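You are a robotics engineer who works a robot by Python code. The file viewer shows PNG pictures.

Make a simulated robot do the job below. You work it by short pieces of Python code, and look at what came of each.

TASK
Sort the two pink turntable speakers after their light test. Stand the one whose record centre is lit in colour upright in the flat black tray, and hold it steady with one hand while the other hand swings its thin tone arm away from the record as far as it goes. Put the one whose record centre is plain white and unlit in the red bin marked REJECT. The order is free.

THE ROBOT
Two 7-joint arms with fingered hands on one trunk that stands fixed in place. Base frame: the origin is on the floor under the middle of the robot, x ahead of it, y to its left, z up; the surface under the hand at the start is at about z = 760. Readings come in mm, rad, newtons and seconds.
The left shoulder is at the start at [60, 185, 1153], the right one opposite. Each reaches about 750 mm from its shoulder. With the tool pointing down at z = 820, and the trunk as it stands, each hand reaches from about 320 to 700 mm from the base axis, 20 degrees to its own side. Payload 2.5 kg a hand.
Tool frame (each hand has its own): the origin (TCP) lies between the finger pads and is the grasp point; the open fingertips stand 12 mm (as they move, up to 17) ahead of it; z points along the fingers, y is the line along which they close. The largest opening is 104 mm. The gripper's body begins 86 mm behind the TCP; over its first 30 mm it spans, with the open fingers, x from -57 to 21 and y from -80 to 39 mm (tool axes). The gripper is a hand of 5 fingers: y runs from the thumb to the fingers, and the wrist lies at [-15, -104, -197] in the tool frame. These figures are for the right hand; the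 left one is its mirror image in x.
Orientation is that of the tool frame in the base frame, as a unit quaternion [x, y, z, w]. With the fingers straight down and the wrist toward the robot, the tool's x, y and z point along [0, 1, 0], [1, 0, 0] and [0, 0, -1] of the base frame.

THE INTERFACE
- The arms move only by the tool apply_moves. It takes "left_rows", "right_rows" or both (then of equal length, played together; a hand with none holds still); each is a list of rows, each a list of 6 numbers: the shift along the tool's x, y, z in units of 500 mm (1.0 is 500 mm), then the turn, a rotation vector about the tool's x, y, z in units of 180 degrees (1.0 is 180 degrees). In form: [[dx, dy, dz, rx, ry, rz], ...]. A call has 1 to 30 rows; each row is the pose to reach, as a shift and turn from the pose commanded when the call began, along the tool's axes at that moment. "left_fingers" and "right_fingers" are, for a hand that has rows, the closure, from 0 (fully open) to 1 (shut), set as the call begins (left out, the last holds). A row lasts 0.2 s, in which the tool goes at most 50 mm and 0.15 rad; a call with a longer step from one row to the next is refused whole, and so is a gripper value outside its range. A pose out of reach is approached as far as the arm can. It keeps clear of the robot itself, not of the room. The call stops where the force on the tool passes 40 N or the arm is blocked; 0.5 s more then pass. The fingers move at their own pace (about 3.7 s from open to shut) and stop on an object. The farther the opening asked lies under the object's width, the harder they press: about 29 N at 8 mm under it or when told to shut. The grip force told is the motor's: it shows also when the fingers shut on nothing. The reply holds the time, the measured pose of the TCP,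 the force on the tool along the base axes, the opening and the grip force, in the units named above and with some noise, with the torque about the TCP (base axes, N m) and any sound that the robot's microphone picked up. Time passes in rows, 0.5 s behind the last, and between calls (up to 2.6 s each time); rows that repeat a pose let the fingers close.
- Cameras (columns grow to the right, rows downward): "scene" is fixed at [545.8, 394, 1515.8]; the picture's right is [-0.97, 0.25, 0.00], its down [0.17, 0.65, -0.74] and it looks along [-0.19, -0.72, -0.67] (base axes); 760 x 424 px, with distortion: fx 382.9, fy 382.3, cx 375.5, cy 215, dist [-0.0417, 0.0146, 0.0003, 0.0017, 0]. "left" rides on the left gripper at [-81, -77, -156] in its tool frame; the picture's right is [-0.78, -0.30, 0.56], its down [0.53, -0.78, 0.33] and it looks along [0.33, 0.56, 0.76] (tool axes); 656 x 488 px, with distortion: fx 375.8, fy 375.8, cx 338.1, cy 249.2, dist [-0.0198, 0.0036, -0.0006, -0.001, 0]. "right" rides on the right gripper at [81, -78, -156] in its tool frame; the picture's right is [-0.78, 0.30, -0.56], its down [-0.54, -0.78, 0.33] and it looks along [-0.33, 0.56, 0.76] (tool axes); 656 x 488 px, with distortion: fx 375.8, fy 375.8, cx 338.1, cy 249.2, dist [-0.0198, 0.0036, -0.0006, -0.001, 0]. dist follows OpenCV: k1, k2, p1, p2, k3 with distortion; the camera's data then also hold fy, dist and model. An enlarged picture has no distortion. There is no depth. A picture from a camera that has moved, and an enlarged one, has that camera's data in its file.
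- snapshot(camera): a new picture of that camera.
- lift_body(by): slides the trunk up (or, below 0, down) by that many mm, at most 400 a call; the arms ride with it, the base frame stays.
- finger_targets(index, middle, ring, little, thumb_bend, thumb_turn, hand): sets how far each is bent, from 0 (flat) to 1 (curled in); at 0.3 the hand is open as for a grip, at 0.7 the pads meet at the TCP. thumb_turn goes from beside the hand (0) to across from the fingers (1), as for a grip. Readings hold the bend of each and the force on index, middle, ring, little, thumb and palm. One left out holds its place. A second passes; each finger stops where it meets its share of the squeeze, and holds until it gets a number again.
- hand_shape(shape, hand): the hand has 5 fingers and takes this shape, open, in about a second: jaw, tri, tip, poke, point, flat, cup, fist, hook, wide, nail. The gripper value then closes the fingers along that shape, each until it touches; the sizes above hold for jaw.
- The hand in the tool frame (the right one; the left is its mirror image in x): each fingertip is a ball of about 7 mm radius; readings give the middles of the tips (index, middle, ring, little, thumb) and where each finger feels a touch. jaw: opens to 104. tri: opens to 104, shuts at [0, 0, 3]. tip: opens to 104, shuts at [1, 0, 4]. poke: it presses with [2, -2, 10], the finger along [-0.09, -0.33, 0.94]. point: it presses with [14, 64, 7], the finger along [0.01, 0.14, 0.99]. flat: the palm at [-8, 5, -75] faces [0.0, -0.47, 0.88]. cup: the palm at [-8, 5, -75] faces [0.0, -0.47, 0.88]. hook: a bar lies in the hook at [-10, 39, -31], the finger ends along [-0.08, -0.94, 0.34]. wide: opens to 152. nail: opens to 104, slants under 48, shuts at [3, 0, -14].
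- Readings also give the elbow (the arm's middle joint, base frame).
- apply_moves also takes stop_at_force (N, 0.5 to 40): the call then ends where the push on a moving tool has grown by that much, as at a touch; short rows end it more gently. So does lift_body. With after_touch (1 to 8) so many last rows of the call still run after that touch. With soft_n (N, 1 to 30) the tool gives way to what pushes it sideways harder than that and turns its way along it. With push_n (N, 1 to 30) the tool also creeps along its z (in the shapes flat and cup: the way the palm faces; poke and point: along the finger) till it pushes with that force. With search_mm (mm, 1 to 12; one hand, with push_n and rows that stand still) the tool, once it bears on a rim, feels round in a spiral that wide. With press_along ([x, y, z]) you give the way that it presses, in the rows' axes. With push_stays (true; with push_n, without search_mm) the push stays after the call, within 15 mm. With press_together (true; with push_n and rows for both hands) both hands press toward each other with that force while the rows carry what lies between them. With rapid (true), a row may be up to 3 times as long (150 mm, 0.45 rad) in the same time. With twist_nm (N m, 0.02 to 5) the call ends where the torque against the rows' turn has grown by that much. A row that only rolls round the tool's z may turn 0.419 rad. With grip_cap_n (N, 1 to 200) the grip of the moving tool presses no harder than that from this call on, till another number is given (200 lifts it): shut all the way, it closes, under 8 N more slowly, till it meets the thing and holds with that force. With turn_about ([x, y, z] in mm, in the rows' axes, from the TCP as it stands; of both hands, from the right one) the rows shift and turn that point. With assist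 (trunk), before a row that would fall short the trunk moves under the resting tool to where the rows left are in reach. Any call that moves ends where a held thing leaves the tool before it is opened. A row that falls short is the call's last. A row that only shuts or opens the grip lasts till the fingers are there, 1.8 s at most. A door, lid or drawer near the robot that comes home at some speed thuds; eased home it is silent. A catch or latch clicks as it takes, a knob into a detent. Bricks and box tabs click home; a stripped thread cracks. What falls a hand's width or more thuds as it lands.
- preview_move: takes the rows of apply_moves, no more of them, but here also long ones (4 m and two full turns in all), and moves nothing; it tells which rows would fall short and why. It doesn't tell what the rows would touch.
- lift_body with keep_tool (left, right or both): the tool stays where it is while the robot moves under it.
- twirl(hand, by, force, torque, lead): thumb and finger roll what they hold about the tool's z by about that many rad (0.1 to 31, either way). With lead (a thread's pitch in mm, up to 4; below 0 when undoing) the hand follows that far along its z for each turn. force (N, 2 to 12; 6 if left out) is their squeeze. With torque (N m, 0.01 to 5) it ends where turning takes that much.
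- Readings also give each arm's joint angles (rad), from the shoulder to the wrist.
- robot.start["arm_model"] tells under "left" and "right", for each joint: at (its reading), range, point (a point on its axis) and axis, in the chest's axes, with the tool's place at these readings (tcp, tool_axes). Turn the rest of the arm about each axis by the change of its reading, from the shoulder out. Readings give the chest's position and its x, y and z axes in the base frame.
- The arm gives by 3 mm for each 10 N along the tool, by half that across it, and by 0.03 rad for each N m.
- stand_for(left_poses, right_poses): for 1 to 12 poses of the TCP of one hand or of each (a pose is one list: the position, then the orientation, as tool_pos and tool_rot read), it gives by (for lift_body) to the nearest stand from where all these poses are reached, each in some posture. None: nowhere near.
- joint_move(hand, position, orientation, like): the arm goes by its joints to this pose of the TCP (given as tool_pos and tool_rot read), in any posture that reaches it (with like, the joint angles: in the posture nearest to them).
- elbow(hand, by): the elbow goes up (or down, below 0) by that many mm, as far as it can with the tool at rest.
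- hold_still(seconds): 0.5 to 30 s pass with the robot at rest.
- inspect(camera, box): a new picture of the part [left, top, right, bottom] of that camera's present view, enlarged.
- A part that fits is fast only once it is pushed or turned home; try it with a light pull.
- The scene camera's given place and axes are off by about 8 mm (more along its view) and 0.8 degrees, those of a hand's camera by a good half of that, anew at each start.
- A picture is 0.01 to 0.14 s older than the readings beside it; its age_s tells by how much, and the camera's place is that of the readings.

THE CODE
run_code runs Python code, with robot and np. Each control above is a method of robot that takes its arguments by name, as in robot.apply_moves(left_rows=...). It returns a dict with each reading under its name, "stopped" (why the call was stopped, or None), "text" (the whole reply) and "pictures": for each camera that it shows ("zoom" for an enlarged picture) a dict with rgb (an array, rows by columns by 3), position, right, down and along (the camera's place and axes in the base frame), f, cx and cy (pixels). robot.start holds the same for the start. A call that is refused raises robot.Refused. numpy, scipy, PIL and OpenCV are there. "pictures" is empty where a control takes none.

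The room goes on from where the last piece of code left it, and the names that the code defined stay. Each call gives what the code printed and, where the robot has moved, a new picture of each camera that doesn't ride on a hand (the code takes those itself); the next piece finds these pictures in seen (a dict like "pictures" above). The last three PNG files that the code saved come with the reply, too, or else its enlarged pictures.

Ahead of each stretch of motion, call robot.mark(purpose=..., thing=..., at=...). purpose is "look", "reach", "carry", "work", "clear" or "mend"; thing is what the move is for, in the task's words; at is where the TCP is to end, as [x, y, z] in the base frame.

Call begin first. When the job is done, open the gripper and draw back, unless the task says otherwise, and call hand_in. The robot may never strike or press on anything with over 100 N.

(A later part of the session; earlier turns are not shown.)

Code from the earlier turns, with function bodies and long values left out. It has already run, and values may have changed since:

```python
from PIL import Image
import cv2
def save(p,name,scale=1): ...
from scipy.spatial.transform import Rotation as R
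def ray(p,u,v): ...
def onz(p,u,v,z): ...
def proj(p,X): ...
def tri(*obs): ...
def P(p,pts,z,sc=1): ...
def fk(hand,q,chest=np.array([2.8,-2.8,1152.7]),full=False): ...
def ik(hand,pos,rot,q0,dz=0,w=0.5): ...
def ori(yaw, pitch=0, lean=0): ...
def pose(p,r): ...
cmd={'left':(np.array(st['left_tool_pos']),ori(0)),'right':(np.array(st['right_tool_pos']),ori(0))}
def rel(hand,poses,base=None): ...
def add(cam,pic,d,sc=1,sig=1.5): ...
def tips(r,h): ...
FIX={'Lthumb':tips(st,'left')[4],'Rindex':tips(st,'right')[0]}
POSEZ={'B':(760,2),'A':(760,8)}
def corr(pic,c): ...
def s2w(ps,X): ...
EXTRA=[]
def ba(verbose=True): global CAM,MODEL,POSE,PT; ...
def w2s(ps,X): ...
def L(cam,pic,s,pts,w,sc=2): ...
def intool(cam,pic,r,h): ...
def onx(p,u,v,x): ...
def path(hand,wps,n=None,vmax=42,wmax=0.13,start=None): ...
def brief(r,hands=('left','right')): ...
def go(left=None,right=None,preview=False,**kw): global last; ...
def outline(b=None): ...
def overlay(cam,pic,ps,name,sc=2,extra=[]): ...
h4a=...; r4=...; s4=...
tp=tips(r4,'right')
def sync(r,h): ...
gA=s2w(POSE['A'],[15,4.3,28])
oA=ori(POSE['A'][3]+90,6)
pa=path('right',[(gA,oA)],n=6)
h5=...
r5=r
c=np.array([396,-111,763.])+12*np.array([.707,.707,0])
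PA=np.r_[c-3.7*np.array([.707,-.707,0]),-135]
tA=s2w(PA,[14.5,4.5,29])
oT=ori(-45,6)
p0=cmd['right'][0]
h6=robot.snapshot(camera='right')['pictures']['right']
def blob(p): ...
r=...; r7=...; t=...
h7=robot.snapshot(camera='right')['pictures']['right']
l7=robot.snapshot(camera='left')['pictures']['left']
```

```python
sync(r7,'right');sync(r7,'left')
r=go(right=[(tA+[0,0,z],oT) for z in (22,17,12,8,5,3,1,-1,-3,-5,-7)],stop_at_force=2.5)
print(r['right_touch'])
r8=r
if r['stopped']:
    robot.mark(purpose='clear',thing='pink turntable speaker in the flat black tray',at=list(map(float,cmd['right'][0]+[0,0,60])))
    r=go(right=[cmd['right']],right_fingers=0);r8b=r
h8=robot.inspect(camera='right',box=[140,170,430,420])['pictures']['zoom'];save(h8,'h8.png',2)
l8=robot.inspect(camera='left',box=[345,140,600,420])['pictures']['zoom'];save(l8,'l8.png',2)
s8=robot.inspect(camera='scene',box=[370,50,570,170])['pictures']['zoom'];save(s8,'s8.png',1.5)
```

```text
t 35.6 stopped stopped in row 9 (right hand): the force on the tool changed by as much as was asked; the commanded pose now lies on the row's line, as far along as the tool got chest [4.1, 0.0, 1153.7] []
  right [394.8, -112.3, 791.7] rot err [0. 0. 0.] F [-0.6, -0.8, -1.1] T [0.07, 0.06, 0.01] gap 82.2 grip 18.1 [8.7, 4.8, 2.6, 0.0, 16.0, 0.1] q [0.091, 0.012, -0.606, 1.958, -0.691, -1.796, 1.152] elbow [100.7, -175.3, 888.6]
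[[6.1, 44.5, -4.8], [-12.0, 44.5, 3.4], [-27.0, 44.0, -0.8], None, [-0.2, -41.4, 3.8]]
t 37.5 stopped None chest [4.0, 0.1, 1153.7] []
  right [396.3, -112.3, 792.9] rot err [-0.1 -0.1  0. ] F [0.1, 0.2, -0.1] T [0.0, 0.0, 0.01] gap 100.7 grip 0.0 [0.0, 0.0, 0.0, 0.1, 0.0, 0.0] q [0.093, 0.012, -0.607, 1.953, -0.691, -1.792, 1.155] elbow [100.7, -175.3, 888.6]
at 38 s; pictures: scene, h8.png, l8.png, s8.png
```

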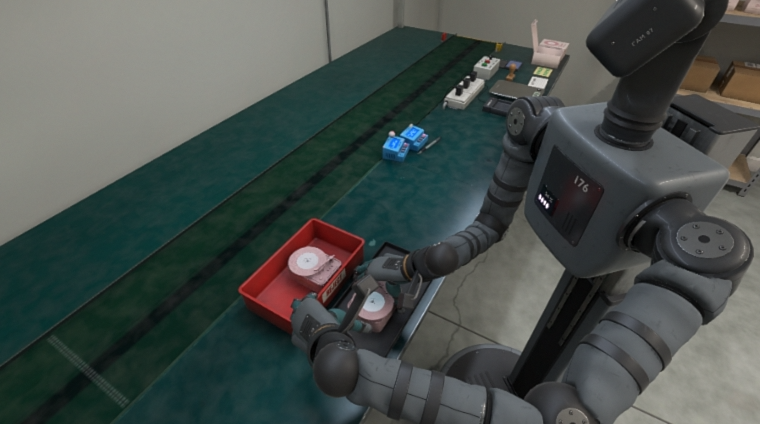

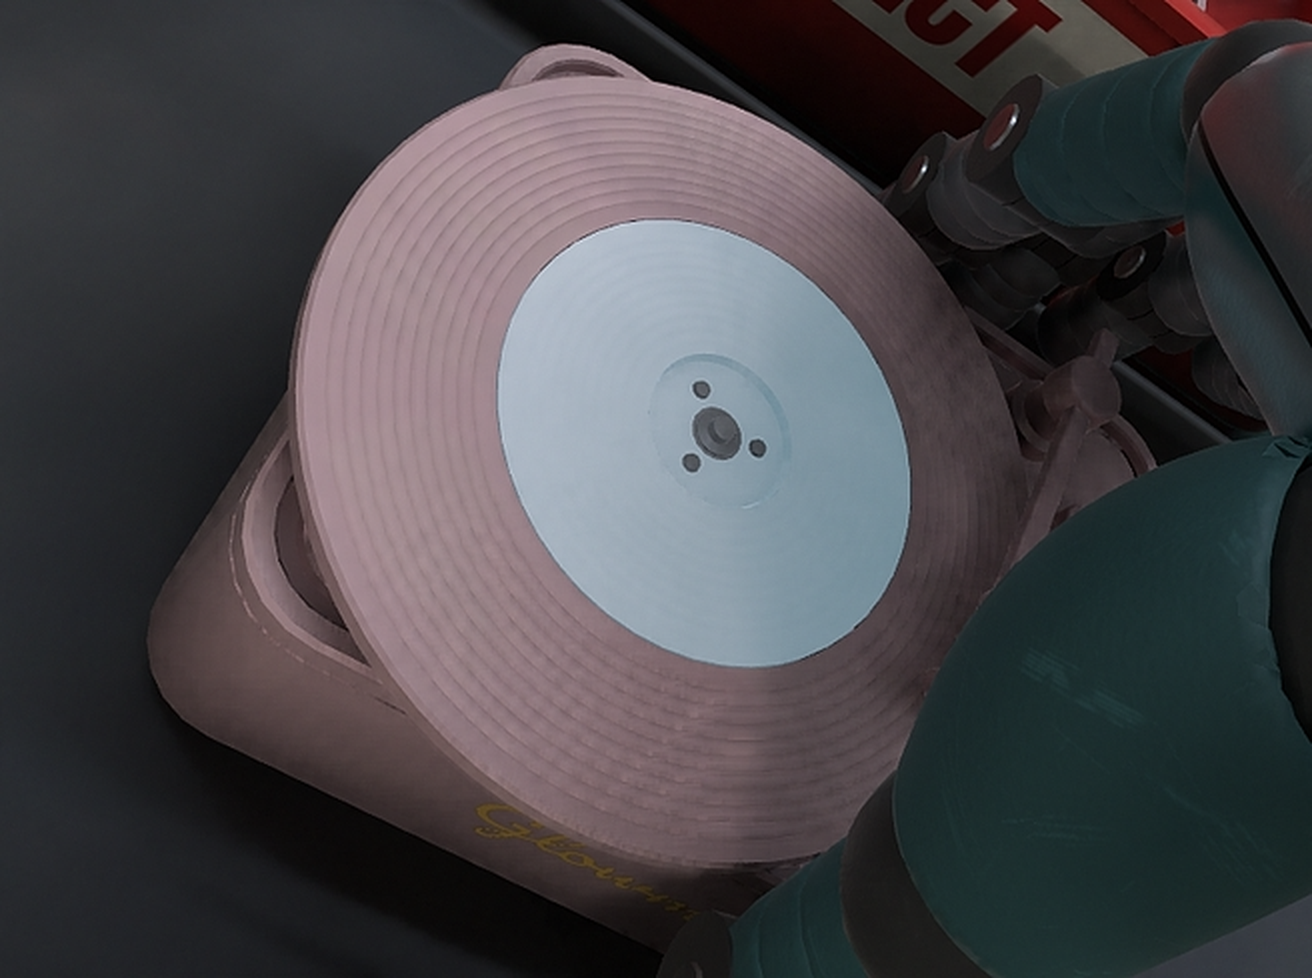

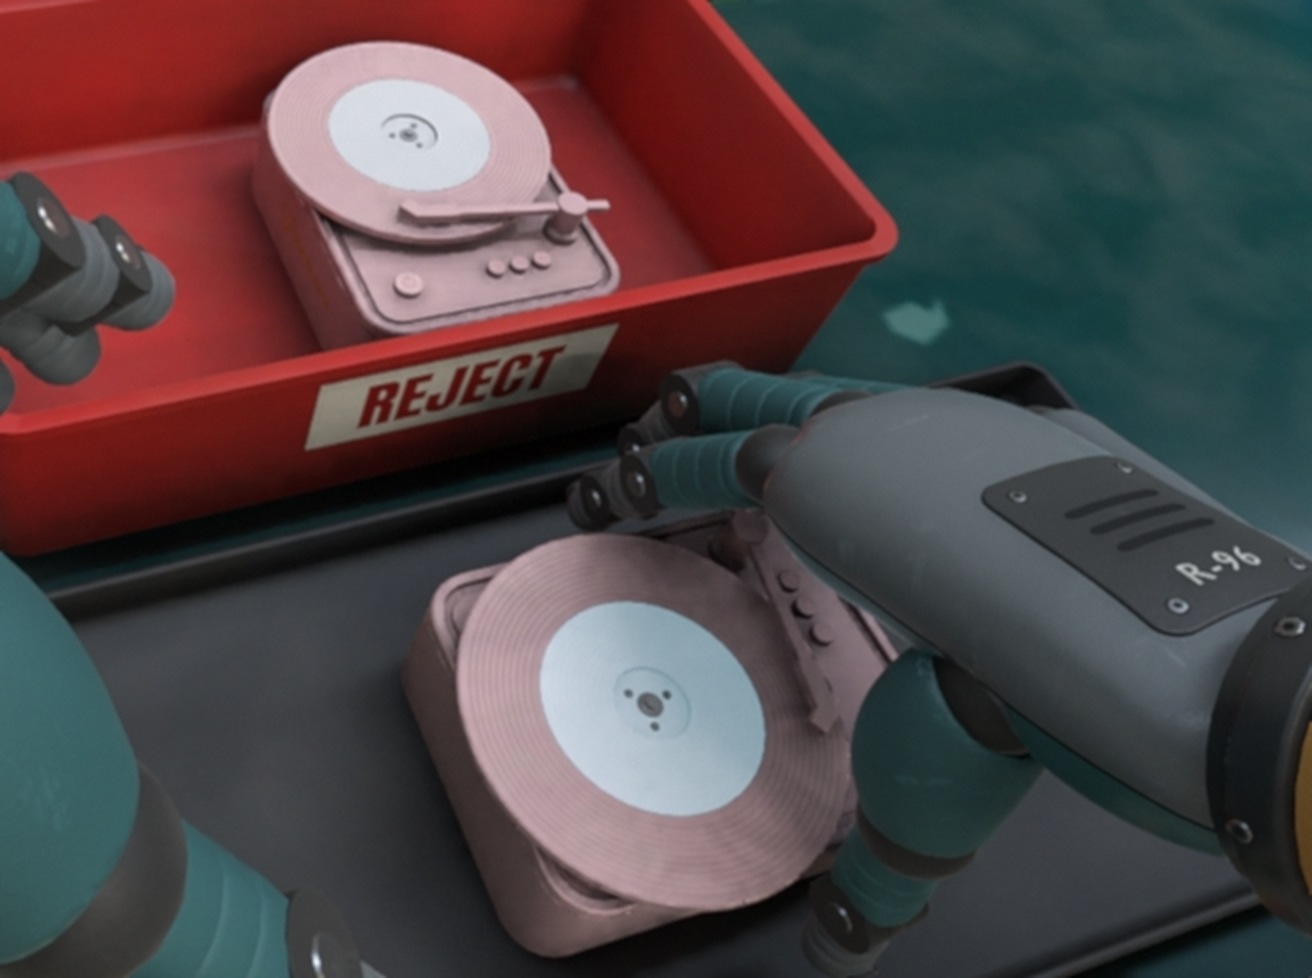

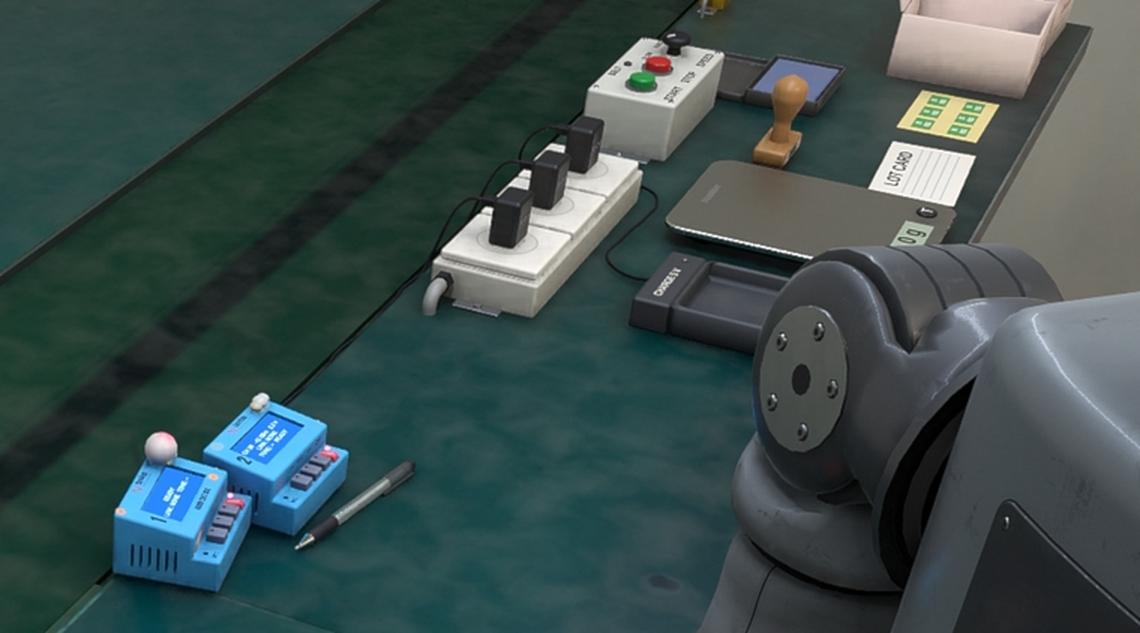

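```python
POSE0={k:list(v) for k,v in POSE.items()};POSE0['C']=list(PA);POSE0['D']=[527,-233,764,135]
POSEZ['C']=(POSE['A'][2]+(792.3-780.6),1.5)
add('right',h8,{'C.spin':(724,430),'C.piv':(1096,388)},2)
add('left',l8,{'C.spin':(653,703),'C.b1':(822,633),'C.b2':(805,606),'C.b3':(789,580),'C.ho':(827,732),'C.hi':(809,716),'D.spin':(409,131),'D.pow':(408,282),'D.b1':(497,267),'D.b2':(519,263),'D.b3':(542,259),'D.piv':(573,202),'lab1':(322,385),'lab2':(304,450),'lab3':(587,388),'lab4':(618,323),'stain':(918,322),'binC2':(884,240)},2)
add('left',l7,{'binC4':(503,294),'binC1':(932,237),'binC2':(1080,415)},2,1)
add('right',h7,{'lab1':(539,245),'lab2':(498,302),'D.spin':(745,241),'D.piv':(798,351),'D.pow':(662,289),'trayC4':(146,159)},2,1)
ba(1)
overlay('left',l8,POSE['C'],'o1.png',extra=tips(r8b,'right'));overlay('right',h8,POSE['C'],'o2.png')
sync(r8b,'right');sync(r8b,'left')
PC=POSE['C'];print(w2s(PC,tips(r8b,'right')))
oL=ori(PC[3]+90,0,-40);gL=s2w(PC,[-37,4.6,31.5]);oP=ori(35);hP=s2w(PC,[9,-4,92])
p0,o0=cmd['right']
pr=path('right',[(p0+[0,0,50],o0),(hP,oP)],n=17);pr+=[pr[-1]]*3
pl=[cmd['left']]*9+path('left',[(gL-oL.apply([0,0,60]),oL),(gL,oL)],n=11)
t=go(left=pl,right=pr,preview=True)
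print([round(float(np.linalg.norm((a[0]+a[1].apply([-81,-77,-156]))-(b[0]+b[1].apply([81,-78,-156]))))) for a,b in zip(pl,pr)])
```

```text
cost 31.65492334834508 499
cscene [ 5.864 -0.555  9.302  0.007  0.005 -0.003] +- [1.887 2.032 1.791 0.002 0.002 0.002]
cleft [-1.571  2.104  2.369 -0.002 -0.002  0.001] +- [1.469 1.524 1.676 0.003 0.003 0.003]
cright [ 2.769 -0.095  1.611  0.005  0.006  0.007] +- [0.692 0.972 0.847 0.003 0.002 0.002]
mspin [-15.     -0.     49.378] +- [0.1   0.1   0.862]
mpow [ 40.421 -21.96   43.405] +- [0.547 1.197 0.884]
mpiv [30.583 34.109 54.33 ] +- [0.756 0.995 0.885]
mb1 [40.696  6.873 43.256] +- [0.36  1.195 0.891]
mb2 [40.738 14.543 43.134] +- [0.416 1.199 0.895]
mb3 [40.696 22.242 43.072] +- [0.453 1.201 0.899]
mhe [ 23.891 -15.222  53.334] +- [0.45  0.873 0.913]
mho [ 18.711 -18.378  53.605] +- [0.491 0.77  0.903]
mhi [ 16.807 -14.502  53.682] +- [0.434 0.736 0.908]
sA [ 520.957 -592.117  751.879 -141.049] +- [0.589 0.966 1.175 1.205]
sB [ 165.588 -379.393  760.355   96.942] +- [0.681 0.725 0.817 1.211]
sC [ 404.908 -100.606  763.722 -135.   ] +- [0.777 1.188 1.138 1.276]
sD [ 527.721 -232.329  764.015  134.098] +- [0.894 1.799 1.666 1.38 ]
res right binC2 [-1.759 -2.432]
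[[  7.932  59.658  32.176]
 [ 24.622  61.679  31.701]
 [ 41.035  61.744  34.543]
 [ 57.743  55.103  52.571]
 [ 14.561 -56.67   20.84 ]]
every row is in reach
left fingertips at the last pose, as now bent (base frame): [[472.0, -123.0, 797.0], [482.0, -115.0, 785.0], [493.0, -104.0, 777.0], [508.0, -86.0, 782.0], [393.0, -37.0, 794.0]]
right fingertips at the last pose, as now bent (base frame): [[439.0, -67.0, 851.0], [450.0, -80.0, 850.0], [460.0, -92.0, 854.0], [465.0, -108.0, 872.0], [347.0, -138.0, 853.0]]
[180, 164, 152, 158, 166, 175, 184, 194, 203, 208, 209, 205, 199, 193, 185, 177, 168, 162, 158, 156]
at 38 s; pictures: scene, o1.png, o2.png
```

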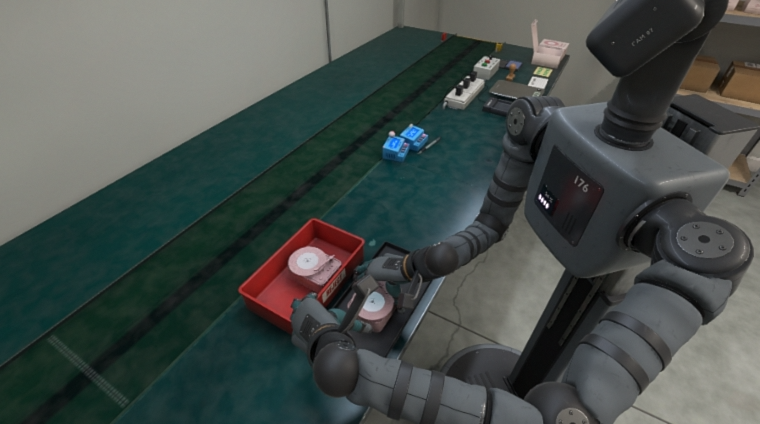

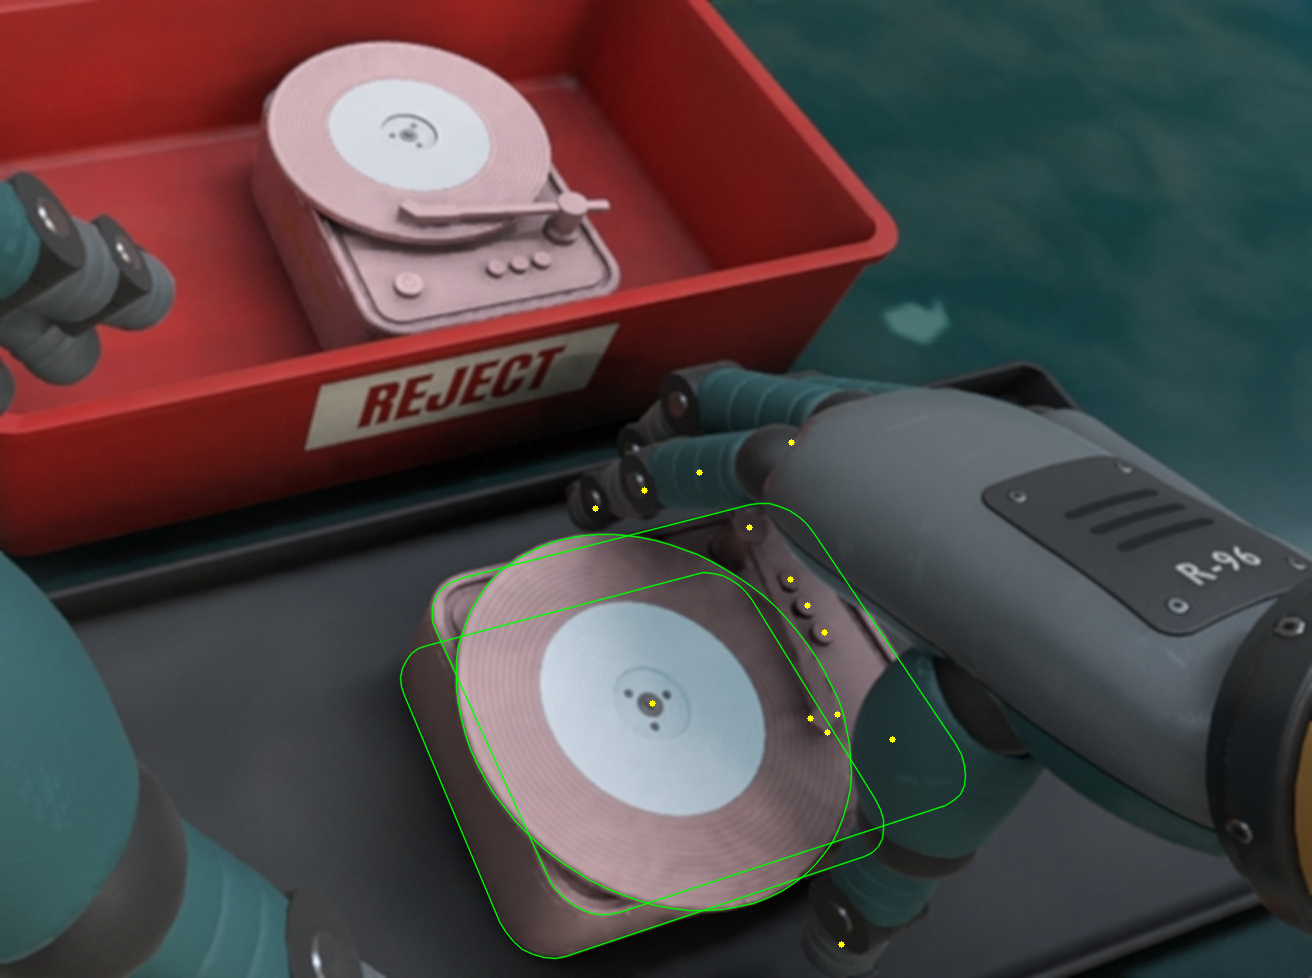

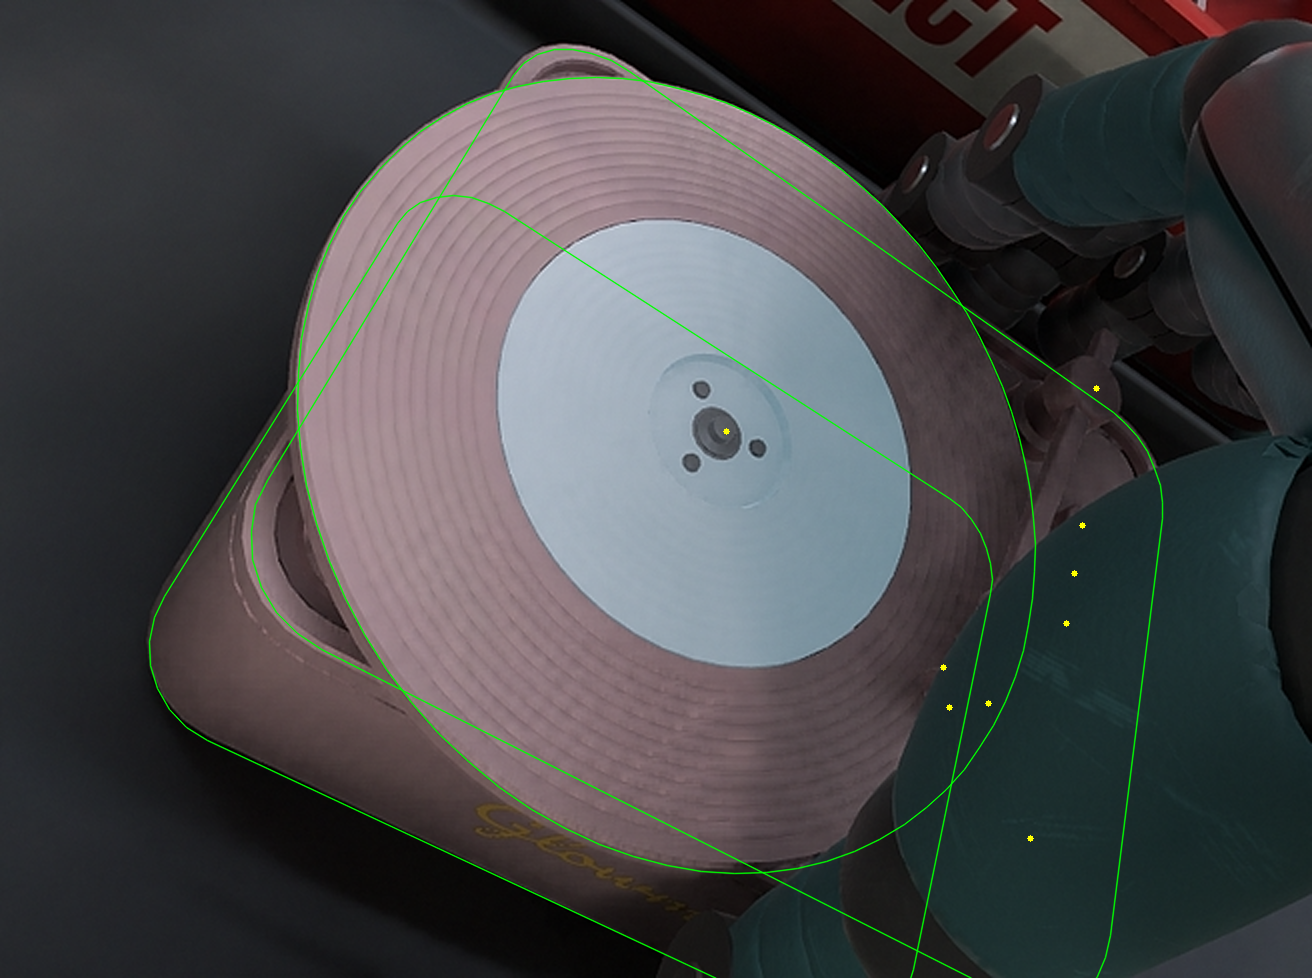

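```python
p0,o0=cmd['right']
vdir=R.from_euler('z',PC[3],degrees=True).apply([0,1,0])
r=go(right=path('right',[(p0+vdir*1.5+[0,0,12],o0),(p0+vdir*1.5+[0,0,62],o0)],n=5))
r=robot.hand_shape(shape='poke',hand='right');brief(r,['right']);print(r['right_fingertips'],r['right_bend'])
sync(r,'right');sync(r,'left')
hP=s2w(PC,[9,-4,82])
pr=path('right',[(hP,oP)],n=14);pr+=[pr[-1]]*3
pl=[cmd['left']]*5+path('left',[(gL-oL.apply([0,0,60]),oL),(gL,oL)],n=12)
t=go(left=pl,right=pr,preview=True)
dd=[round(float(np.linalg.norm((a[0]+a[1].apply([-81,-77,-156]))-(b[0]+b[1].apply([81,-78,-156]))))) for a,b in zip(pl,pr)];print(dd)
if 'every row' in t and min(dd)>110:
    robot.mark(purpose='reach',thing='lit pink turntable speaker in the tray, to hold it steady with the left hand',at=list(map(float,gL)))
    r=go(left=pl,right=pr);r9=r
    print(w2s(PC,tips(r,'left')));print(w2s(PC,tips(r,'right')))
    if not r['stopped'] and np.linalg.norm(r['left_ft_force'])<2.5 and np.linalg.norm(r['left_tool_pos']-gL)<3.5:
        r=go(left=[cmd['left']],left_fingers=0.28,grip_cap_n=14);r9=r
        print(r['left_touch'],w2s(PC,tips(r,'left')))
h9=robot.snapshot(camera='right')['pictures']['right'];save(h9,'h9.png',2)
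l9=robot.snapshot(camera='left')['pictures']['left'];save(l9,'l9.png',2)
s9=robot.inspect(camera='scene',box=[320,255,440,345])['pictures']['zoom'];save(s9,'s9.png',2)
```

```text
t 39.0 stopped None chest [4.2, 0.1, 1153.8] []
  right [397.3, -112.9, 853.2] rot err [-0.1 -0.  -0. ] F [0.3, -0.8, 1.1] T [0.0, -0.02, 0.02] gap 100.7 grip 0.1 [0.0, 0.0, 0.0, 0.0, 0.1, 0.1] q [0.218, -0.009, -0.623, 2.086, -0.693, -2.007, 1.019] elbow [131.0, -169.3, 893.5]
t 40.6 stopped None chest [4.1, 0.2, 1153.8] []
  right [397.1, -112.8, 853.0] rot err [ 0.1  0.1 -0.1] F [-0.2, 0.0, 1.1] T [0.0, 0.01, 0.01] gap 0.0 grip 0.1 [0.0, 0.0, 0.1, 0.0, 0.0, 0.1] q [0.216, -0.009, -0.621, 2.086, -0.693, -2.005, 1.019] elbow [131.0, -169.3, 893.5]
[[0.8, 6.9, 4.7], [-8.6, -3.8, -41.0], [-25.4, -7.1, -50.2], [-37.6, -8.8, -57.2], [11.2, -0.2, -37.7]] [0.66, 0.9, 0.92, 0.93, 1.0, 0.94]
every row is in reach
left fingertips at the last pose, as now bent (base frame): [[472.0, -123.0, 797.0], [481.0, -115.0, 785.0], [493.0, -105.0, 777.0], [508.0, -86.0, 782.0], [393.0, -37.0, 793.0]]
right fingertips at the last pose, as now bent (base frame): [[400.0, -101.0, 841.0], [397.0, -115.0, 888.0], [404.0, -130.0, 896.0], [410.0, -141.0, 903.0], [389.0, -96.0, 883.0]]
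[145, 150, 159, 171, 182, 190, 194, 193, 191, 189, 185, 180, 173, 166, 159, 155, 153]
t 45.1 stopped None chest [4.9, -1.1, 1153.3] []
  left [436.8, -77.9, 796.2] rot err [-0.1 -0.1  0.1] F [-0.4, -0.3, -0.3] T [-0.03, 0.0, 0.0] gap 103.8 grip 0.0 [0.1, 0.0, 0.0, 0.1, 0.0, 0.0] q [0.862, 0.328, -1.176, 1.168, 1.71, -0.829, -0.166] elbow [263.8, 251.9, 987.9]
  right [395.2, -104.5, 846.1] rot err [-0.2 -0.  -0.2] F [-0.5, 0.7, 1.3] T [-0.01, -0.02, 0.02] gap 0.0 grip 0.1 [0.1, 0.0, 0.0, 0.1, 0.0, 0.1] q [0.227, 0.499, -0.365, 2.187, 0.609, -1.485, 0.056] elbow [133.6, -309.9, 921.4]
[[-32.247  64.003  34.243]
 [-44.782  66.008  22.578]
 [-59.909  66.6    14.476]
 [-83.538  63.047  19.325]
 [-37.807 -52.199  30.575]]
[[  9.09   -5.938  79.273]
 [ 15.594   3.932 129.807]
 [ 20.899  18.806 138.151]
 [ 24.602  31.536 143.988]
 [ 12.065 -10.657 123.465]]
t 46.4 stopped None chest [5.0, -1.1, 1153.3] []
  left [436.9, -77.9, 796.1] rot err [-0.1 -0.1  0.1] F [-0.6, 0.8, 0.4] T [-0.01, 0.0, 0.03] gap 82.7 grip 14.8 [8.5, 3.0, 0.0, 0.0, 11.3, 0.0] q [0.864, 0.326, -1.176, 1.166, 1.71, -0.829, -0.164] elbow [263.8, 251.9, 987.9]
[[-5.7, 43.8, 2.2], [9.1, 44.0, 6.1], None, None, [-0.1, -41.2, 3.8]] [[-31.145  54.879  32.741]
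 [-44.949  56.08   21.968]
 [-60.403  50.367  15.655]
 [-80.802  52.432  15.404]
 [-35.631 -39.722  29.665]]
at 46 s; pictures: scene, h9.png, l9.png, s9.png
```

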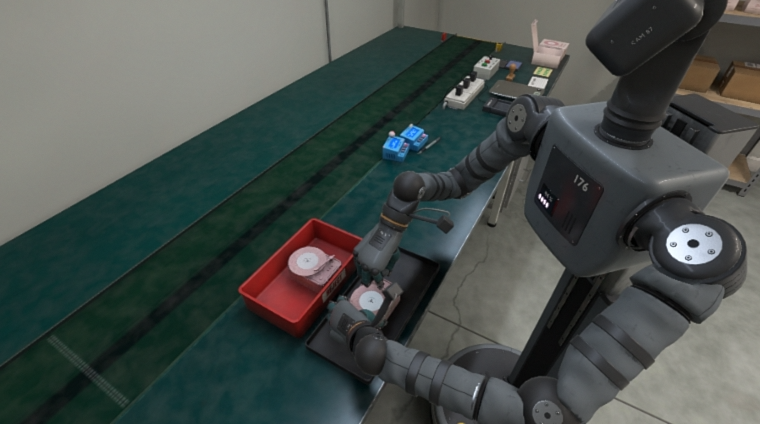

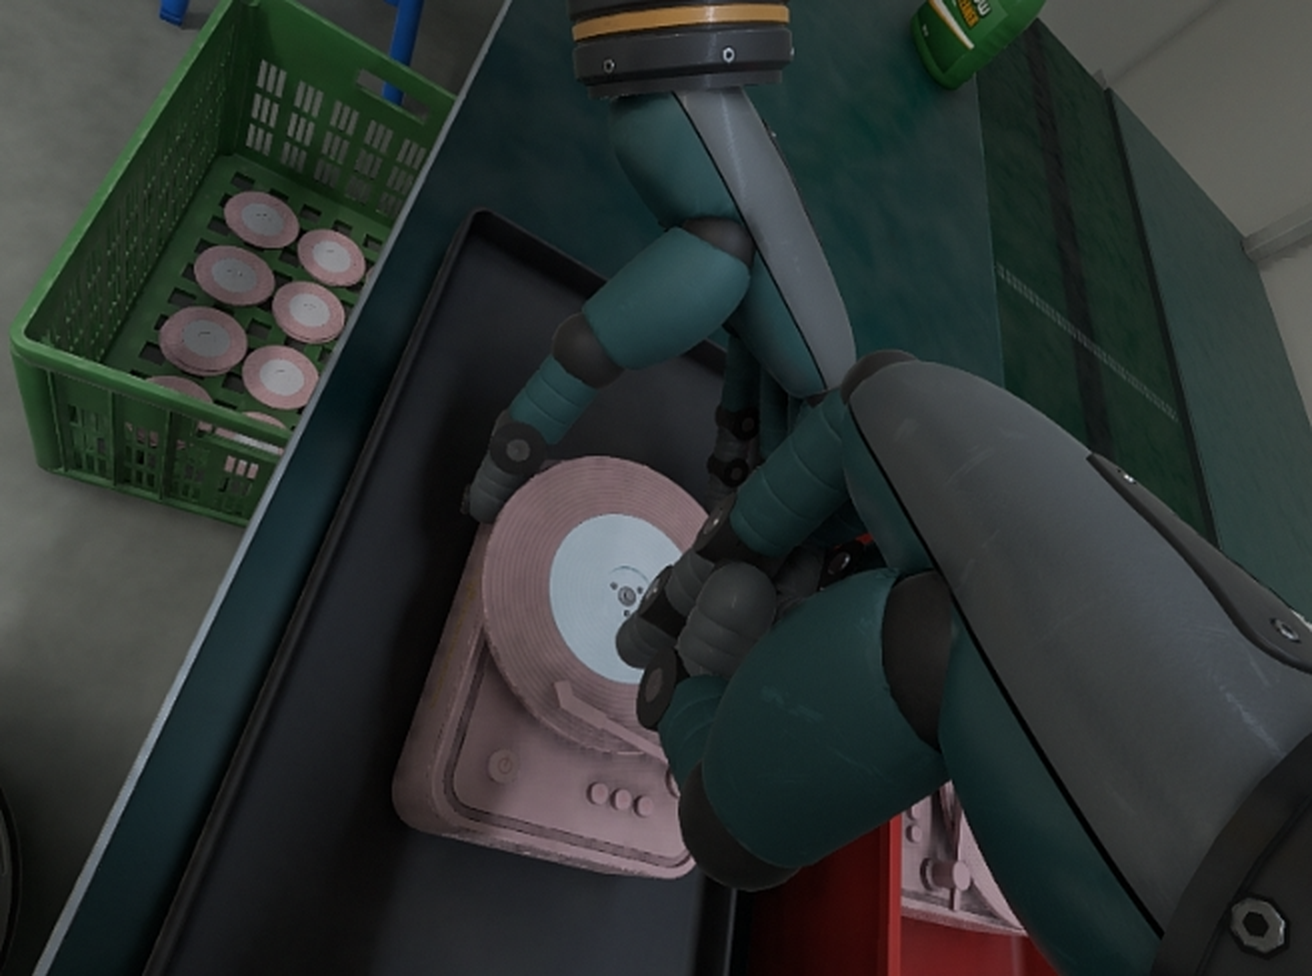

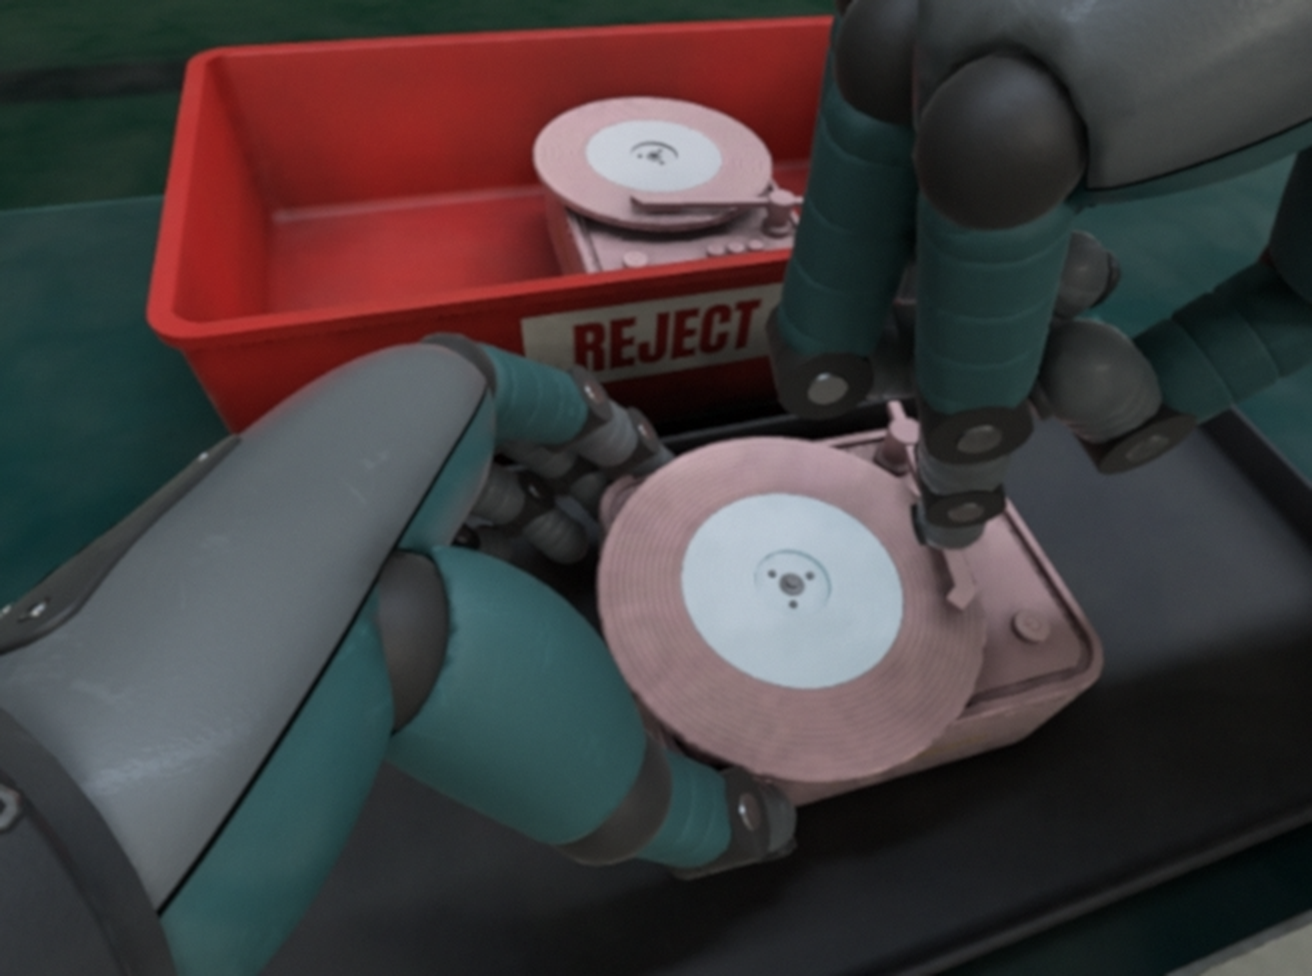

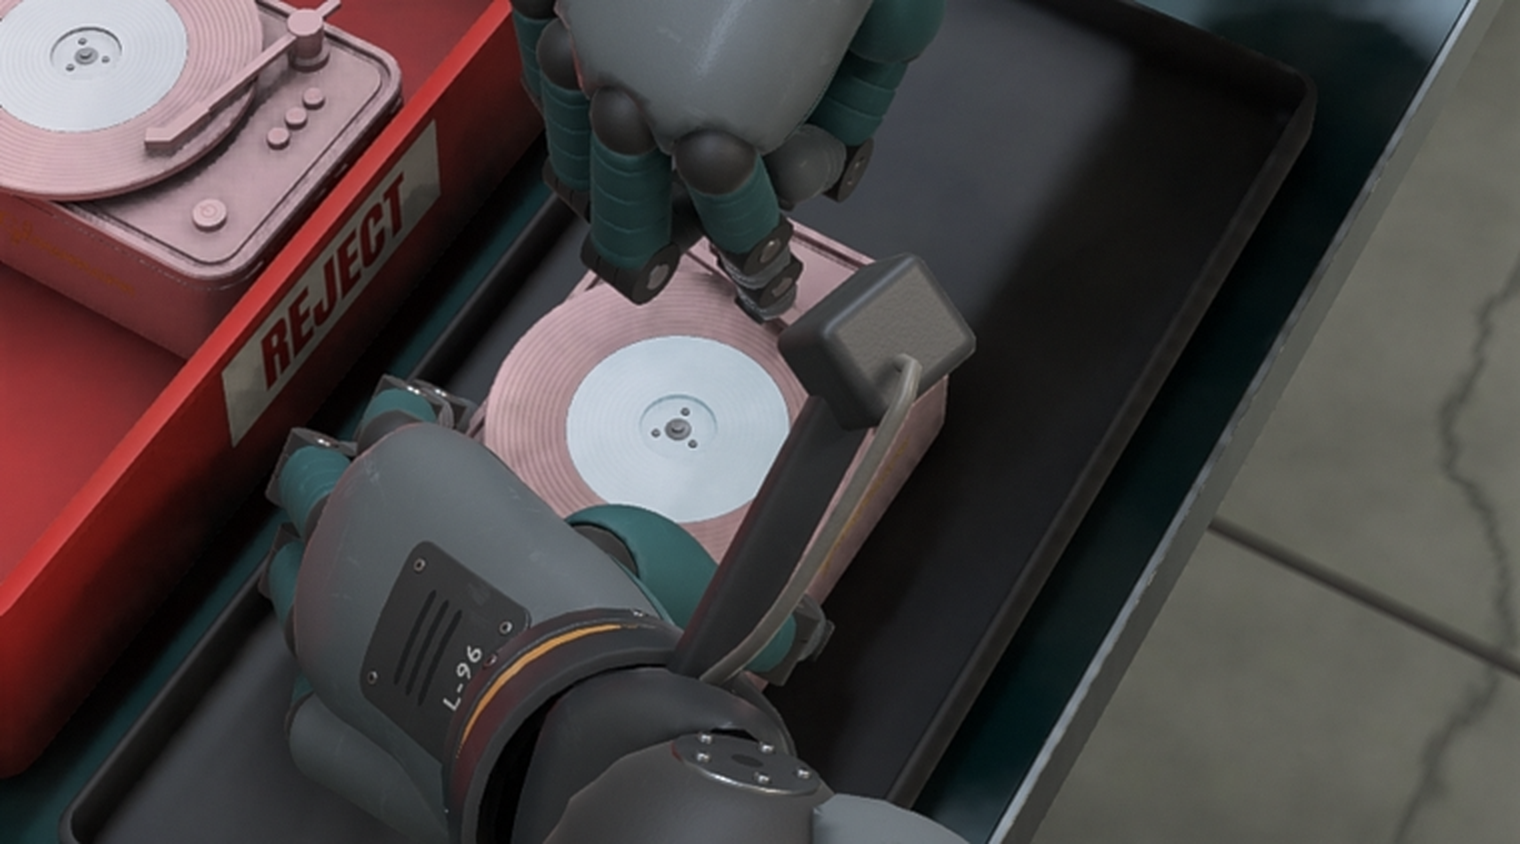

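```python
h9a=robot.inspect(camera='right',box=[200,260,380,430])['pictures']['zoom']
l9a=robot.inspect(camera='left',box=[360,185,560,345])['pictures']['zoom']
def bright(p,name,sc=2,g=0.65):
    a=(255*(p['rgb']/255.)**g).astype(np.uint8);Image.fromarray(cv2.resize(a,None,fx=sc,fy=sc,interpolation=cv2.INTER_CUBIC)).save(name)
bright(h9a,'h9a.png');bright(l9a,'l9a.png',g=.8)
print(r9['right_fingertips'],r9['right_bend'])
```

```text
[[1.9, 0.2, 3.1], [-9.1, -4.5, -47.4], [-24.7, -7.1, -55.7], [-37.9, -8.5, -61.5], [5.9, -3.6, -41.1]] [0.71, 0.93, 0.95, 0.96, 1.0, 1.0]
at 46 s; pictures: h9a.png, l9a.png
```

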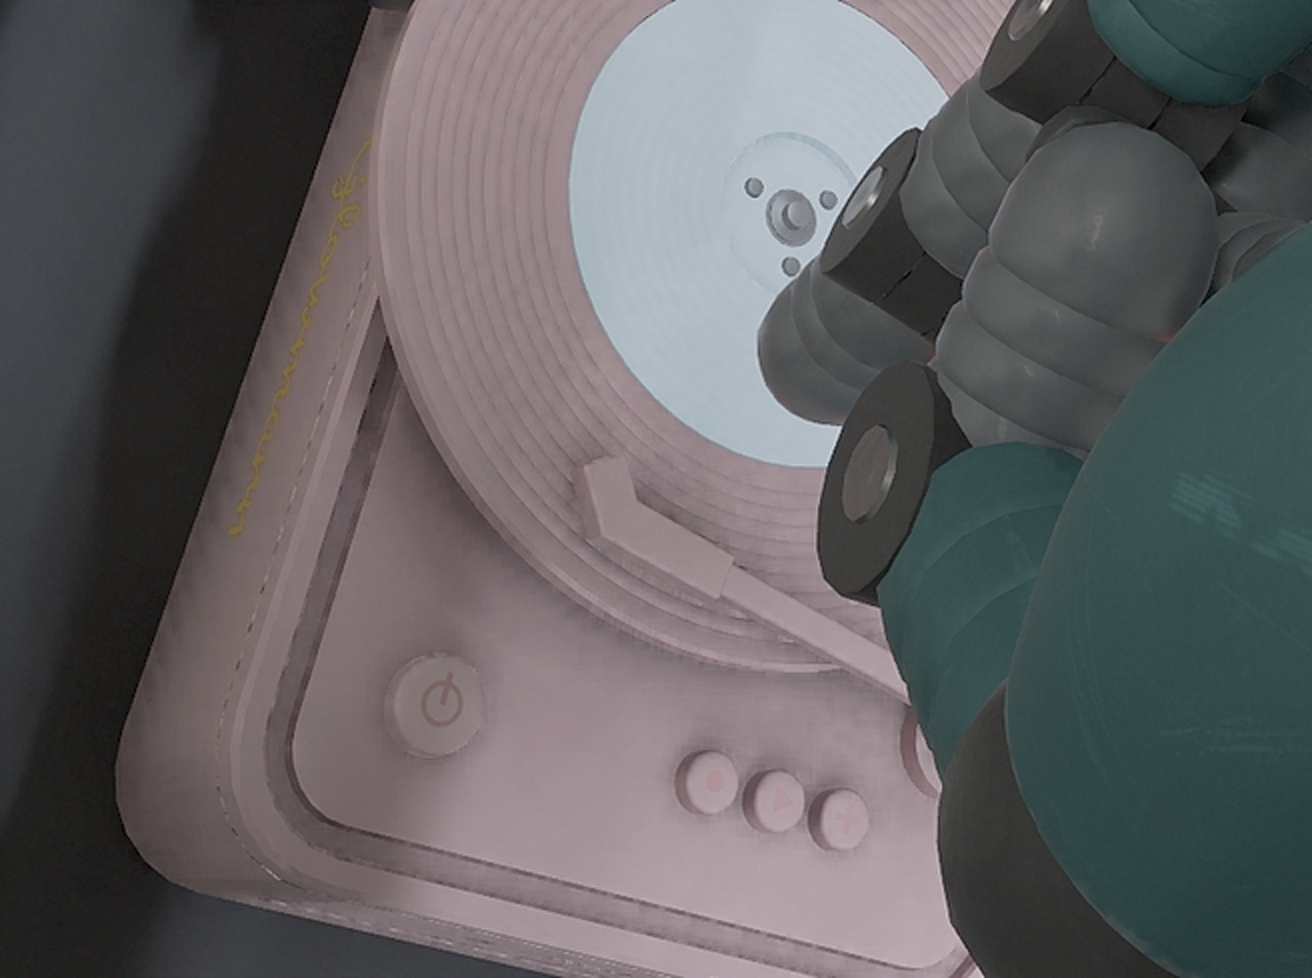

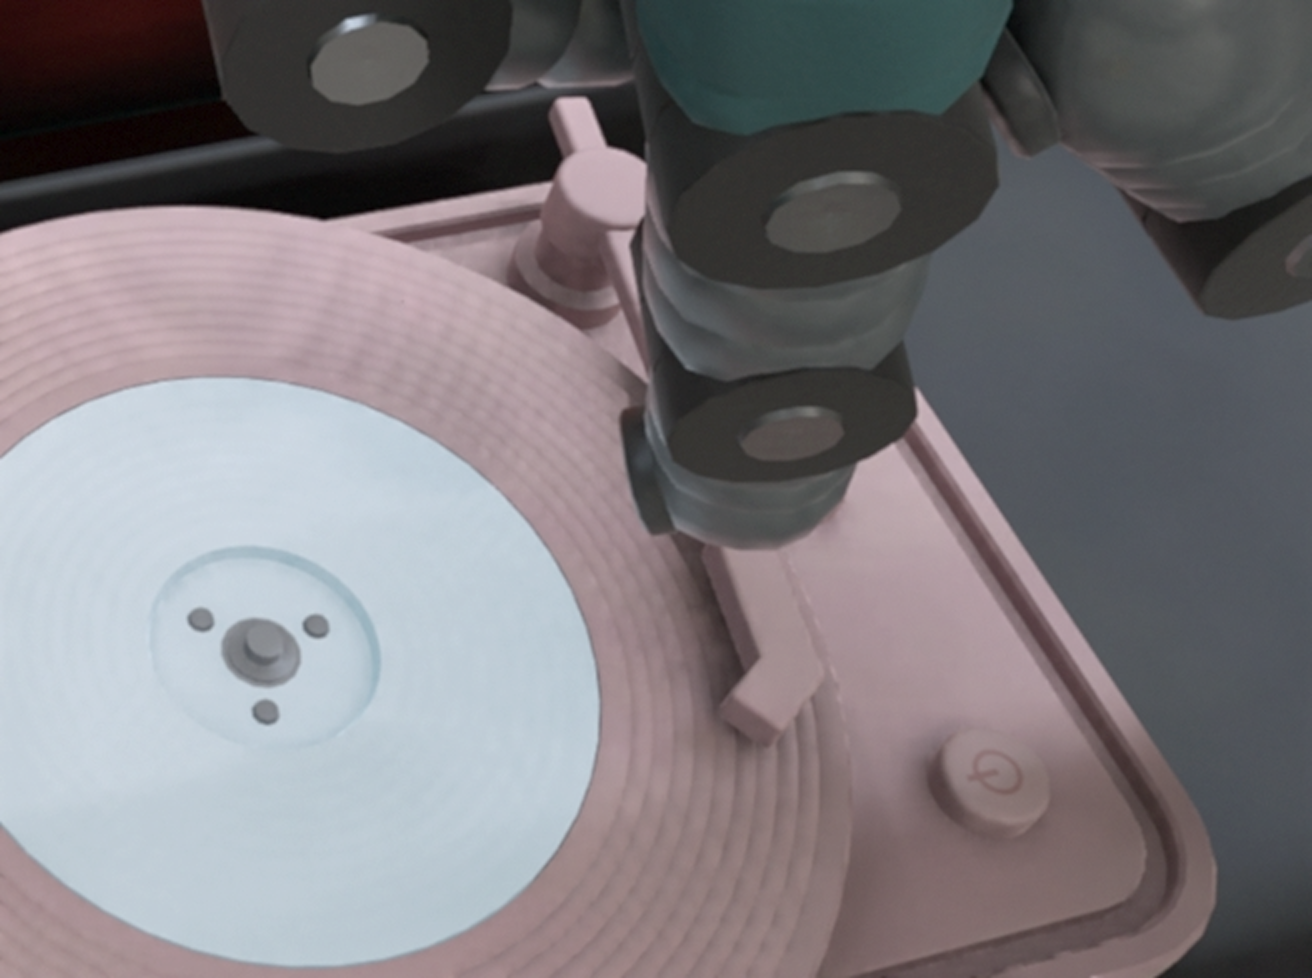

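```python
POSE0={k:list(v) for k,v in POSE.items()};POSE0['E']=list(PC)
add('right',h9a,{'E.spin':(797,216),'E.pow':(442,704),'E.b1':(712,781),'E.b2':(778,799),'E.b3':(843,818),'E.he':(603,535),'E.ho':(584,463),'E.hi':(624,456),'Rindex9':(832,349)},2)
add('left',l9a,{'E.spin':(265,641),'E.pow':(996,773),'E.piv':(607,186),'E.he':(824,672),'E.ho':(780,729),'E.hi':(730,696)},2)
add('left',l9,{'D.spin':(655,152),'D.piv':(783,197),'lab1':(521,320),'binC4':(197,58)},2,1)
add('scene',s9,{'E.spin':(678,427),'D.spin':(85,53),'D.pow':(208,211),'D.piv':(305,21),'D.b1':(277,135),'D.b2':(295,115),'D.b3':(313,96),'lab1':(220,372),'lab2':(232,447),'lab3':(440,196),'lab4':(435,120)},2,1)
add('right',h9,{'trayC3':(478,211)},2,1)
FIX['Rindex9']=tips(r9,'right')[0]
EXTRA[:]=[lambda x,idx,X:[(x[idx['sE']][2]-x[idx['sC']][2])/.5]]
ba(1)
PE=POSE['E']
cr=corr(h9a,CAM['right']);cl=corr(l9a,CAM['left'])
for n,a,b in (('spin',(797,216),(265,641)),('pow',(442,704),(996,773)),('ho',(584,463),(780,729)),('hi',(624,456),(730,696)),('inner elbow',(637,500),(762,655))):
    X,e=tri((cr,a[0]/2-.25,a[1]/2-.25),(cl,b[0]/2-.25,b[1]/2-.25));print(n,w2s(PE,X),e,MODEL.get(n))
print('arm pts',L('right',h9a,'E',[(637,500),(733,558),(722,595),(880,645),(880,685)],53.5))
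print('tip',w2s(PE,FIX['Rindex9']))
# record top height from its white disc outline
for w in (48,48.5,49,49.5):
    a=L('left',l9a,'E',[(220,376),(600,700),(320,967),(500,490),(560,850),(30,790)],w);b=L('right',h9a,'E',[(570,185),(810,467),(668,3),(640,375)],w)
    print(w,np.linalg.norm(a[:,:2]-[-15,0],axis=1),np.linalg.norm(b[:,:2]-[-15,0],axis=1))
overlay('right',h9a,PE,'o1.png',extra=[FIX['Rindex9']]);overlay('left',l9a,PE,'o2.png',extra=[FIX['Rindex9']])
```

```text
cost 43.87392097711456 590
cscene [ 6.677 -0.91  10.326  0.006  0.004 -0.003] +- [1.641 1.808 1.487 0.002 0.002 0.001]
cleft [-1.93   3.271  2.785  0.     0.     0.   ] +- [0.891 0.888 0.985 0.003 0.002 0.002]
cright [2.838 0.005 1.919 0.005 0.006 0.007] +- [0.542 0.693 0.723 0.002 0.002 0.002]
mspin [-15.     -0.     49.249] +- [0.1   0.1   0.798]
mpow [ 40.434 -22.032  43.285] +- [0.476 1.061 0.814]
mpiv [30.424 34.194 54.097] +- [0.674 0.882 0.818]
mb1 [40.601  6.912 43.1  ] +- [0.31  1.071 0.833]
mb2 [40.607 14.583 42.989] +- [0.367 1.067 0.836]
mb3 [40.601 22.302 42.908] +- [0.415 1.061 0.84 ]
mhe [ 24.101 -15.015  53.582] +- [0.371 0.771 0.826]
mho [ 18.562 -18.381  53.494] +- [0.415 0.672 0.823]
mhi [ 16.569 -14.592  53.267] +- [0.357 0.639 0.824]
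sA [ 520.885 -592.124  752.032 -141.151] +- [0.531 0.84  1.097 1.081]
sB [ 165.717 -379.512  760.431   96.905] +- [0.556 0.553 0.777 1.087]
sC [ 404.865 -100.668  763.663 -135.111] +- [0.562 0.721 0.917 1.152]
sD [ 527.701 -232.946  763.355  134.454] +- [0.544 0.966 1.204 1.138]
sE [ 407.272 -103.149  763.614 -136.115] +- [0.465 0.395 0.895 1.085]
res right binC2 [-1.838 -2.799]
spin [-14.863   0.6    48.704] [0.3, 0.3] [-15.     -0.     49.249]
pow [ 40.827 -21.56   42.456] [0.2, 0.2] [ 40.434 -22.033  43.284]
ho [ 18.694 -17.993  52.922] [0.3, 0.3] [ 18.562 -18.381  53.494]
hi [ 16.692 -14.133  52.399] [0.1, 0.1] [ 16.568 -14.592  53.267]
inner elbow [ 20.429 -11.93   53.091] [0.3, 0.3] None
arm pts [[ 20.6 -12.4  53.5]
 [ 22.9  -1.2  53.5]
 [ 26.5  -1.5  53.5]
 [ 26.4  16.7  53.5]
 [ 30.1  17.5  53.5]]
tip [ 9.141 -9.091 79.281]
48 [27.336 26.185 25.403 26.963 25.94  22.365] [25.879 26.47  26.227 25.576]
48.5 [26.998 25.986 25.642 26.573 25.924 22.645] [26.122 26.505 26.249 25.849]
49 [26.541 25.79  25.881 26.221 25.97  22.801] [26.269 26.608 26.209 26.173]
49.5 [26.205 25.689 26.122 25.832 25.962 22.958] [26.514 26.717 26.175 26.36 ]
at 46 s; pictures: o1.png, o2.png
```

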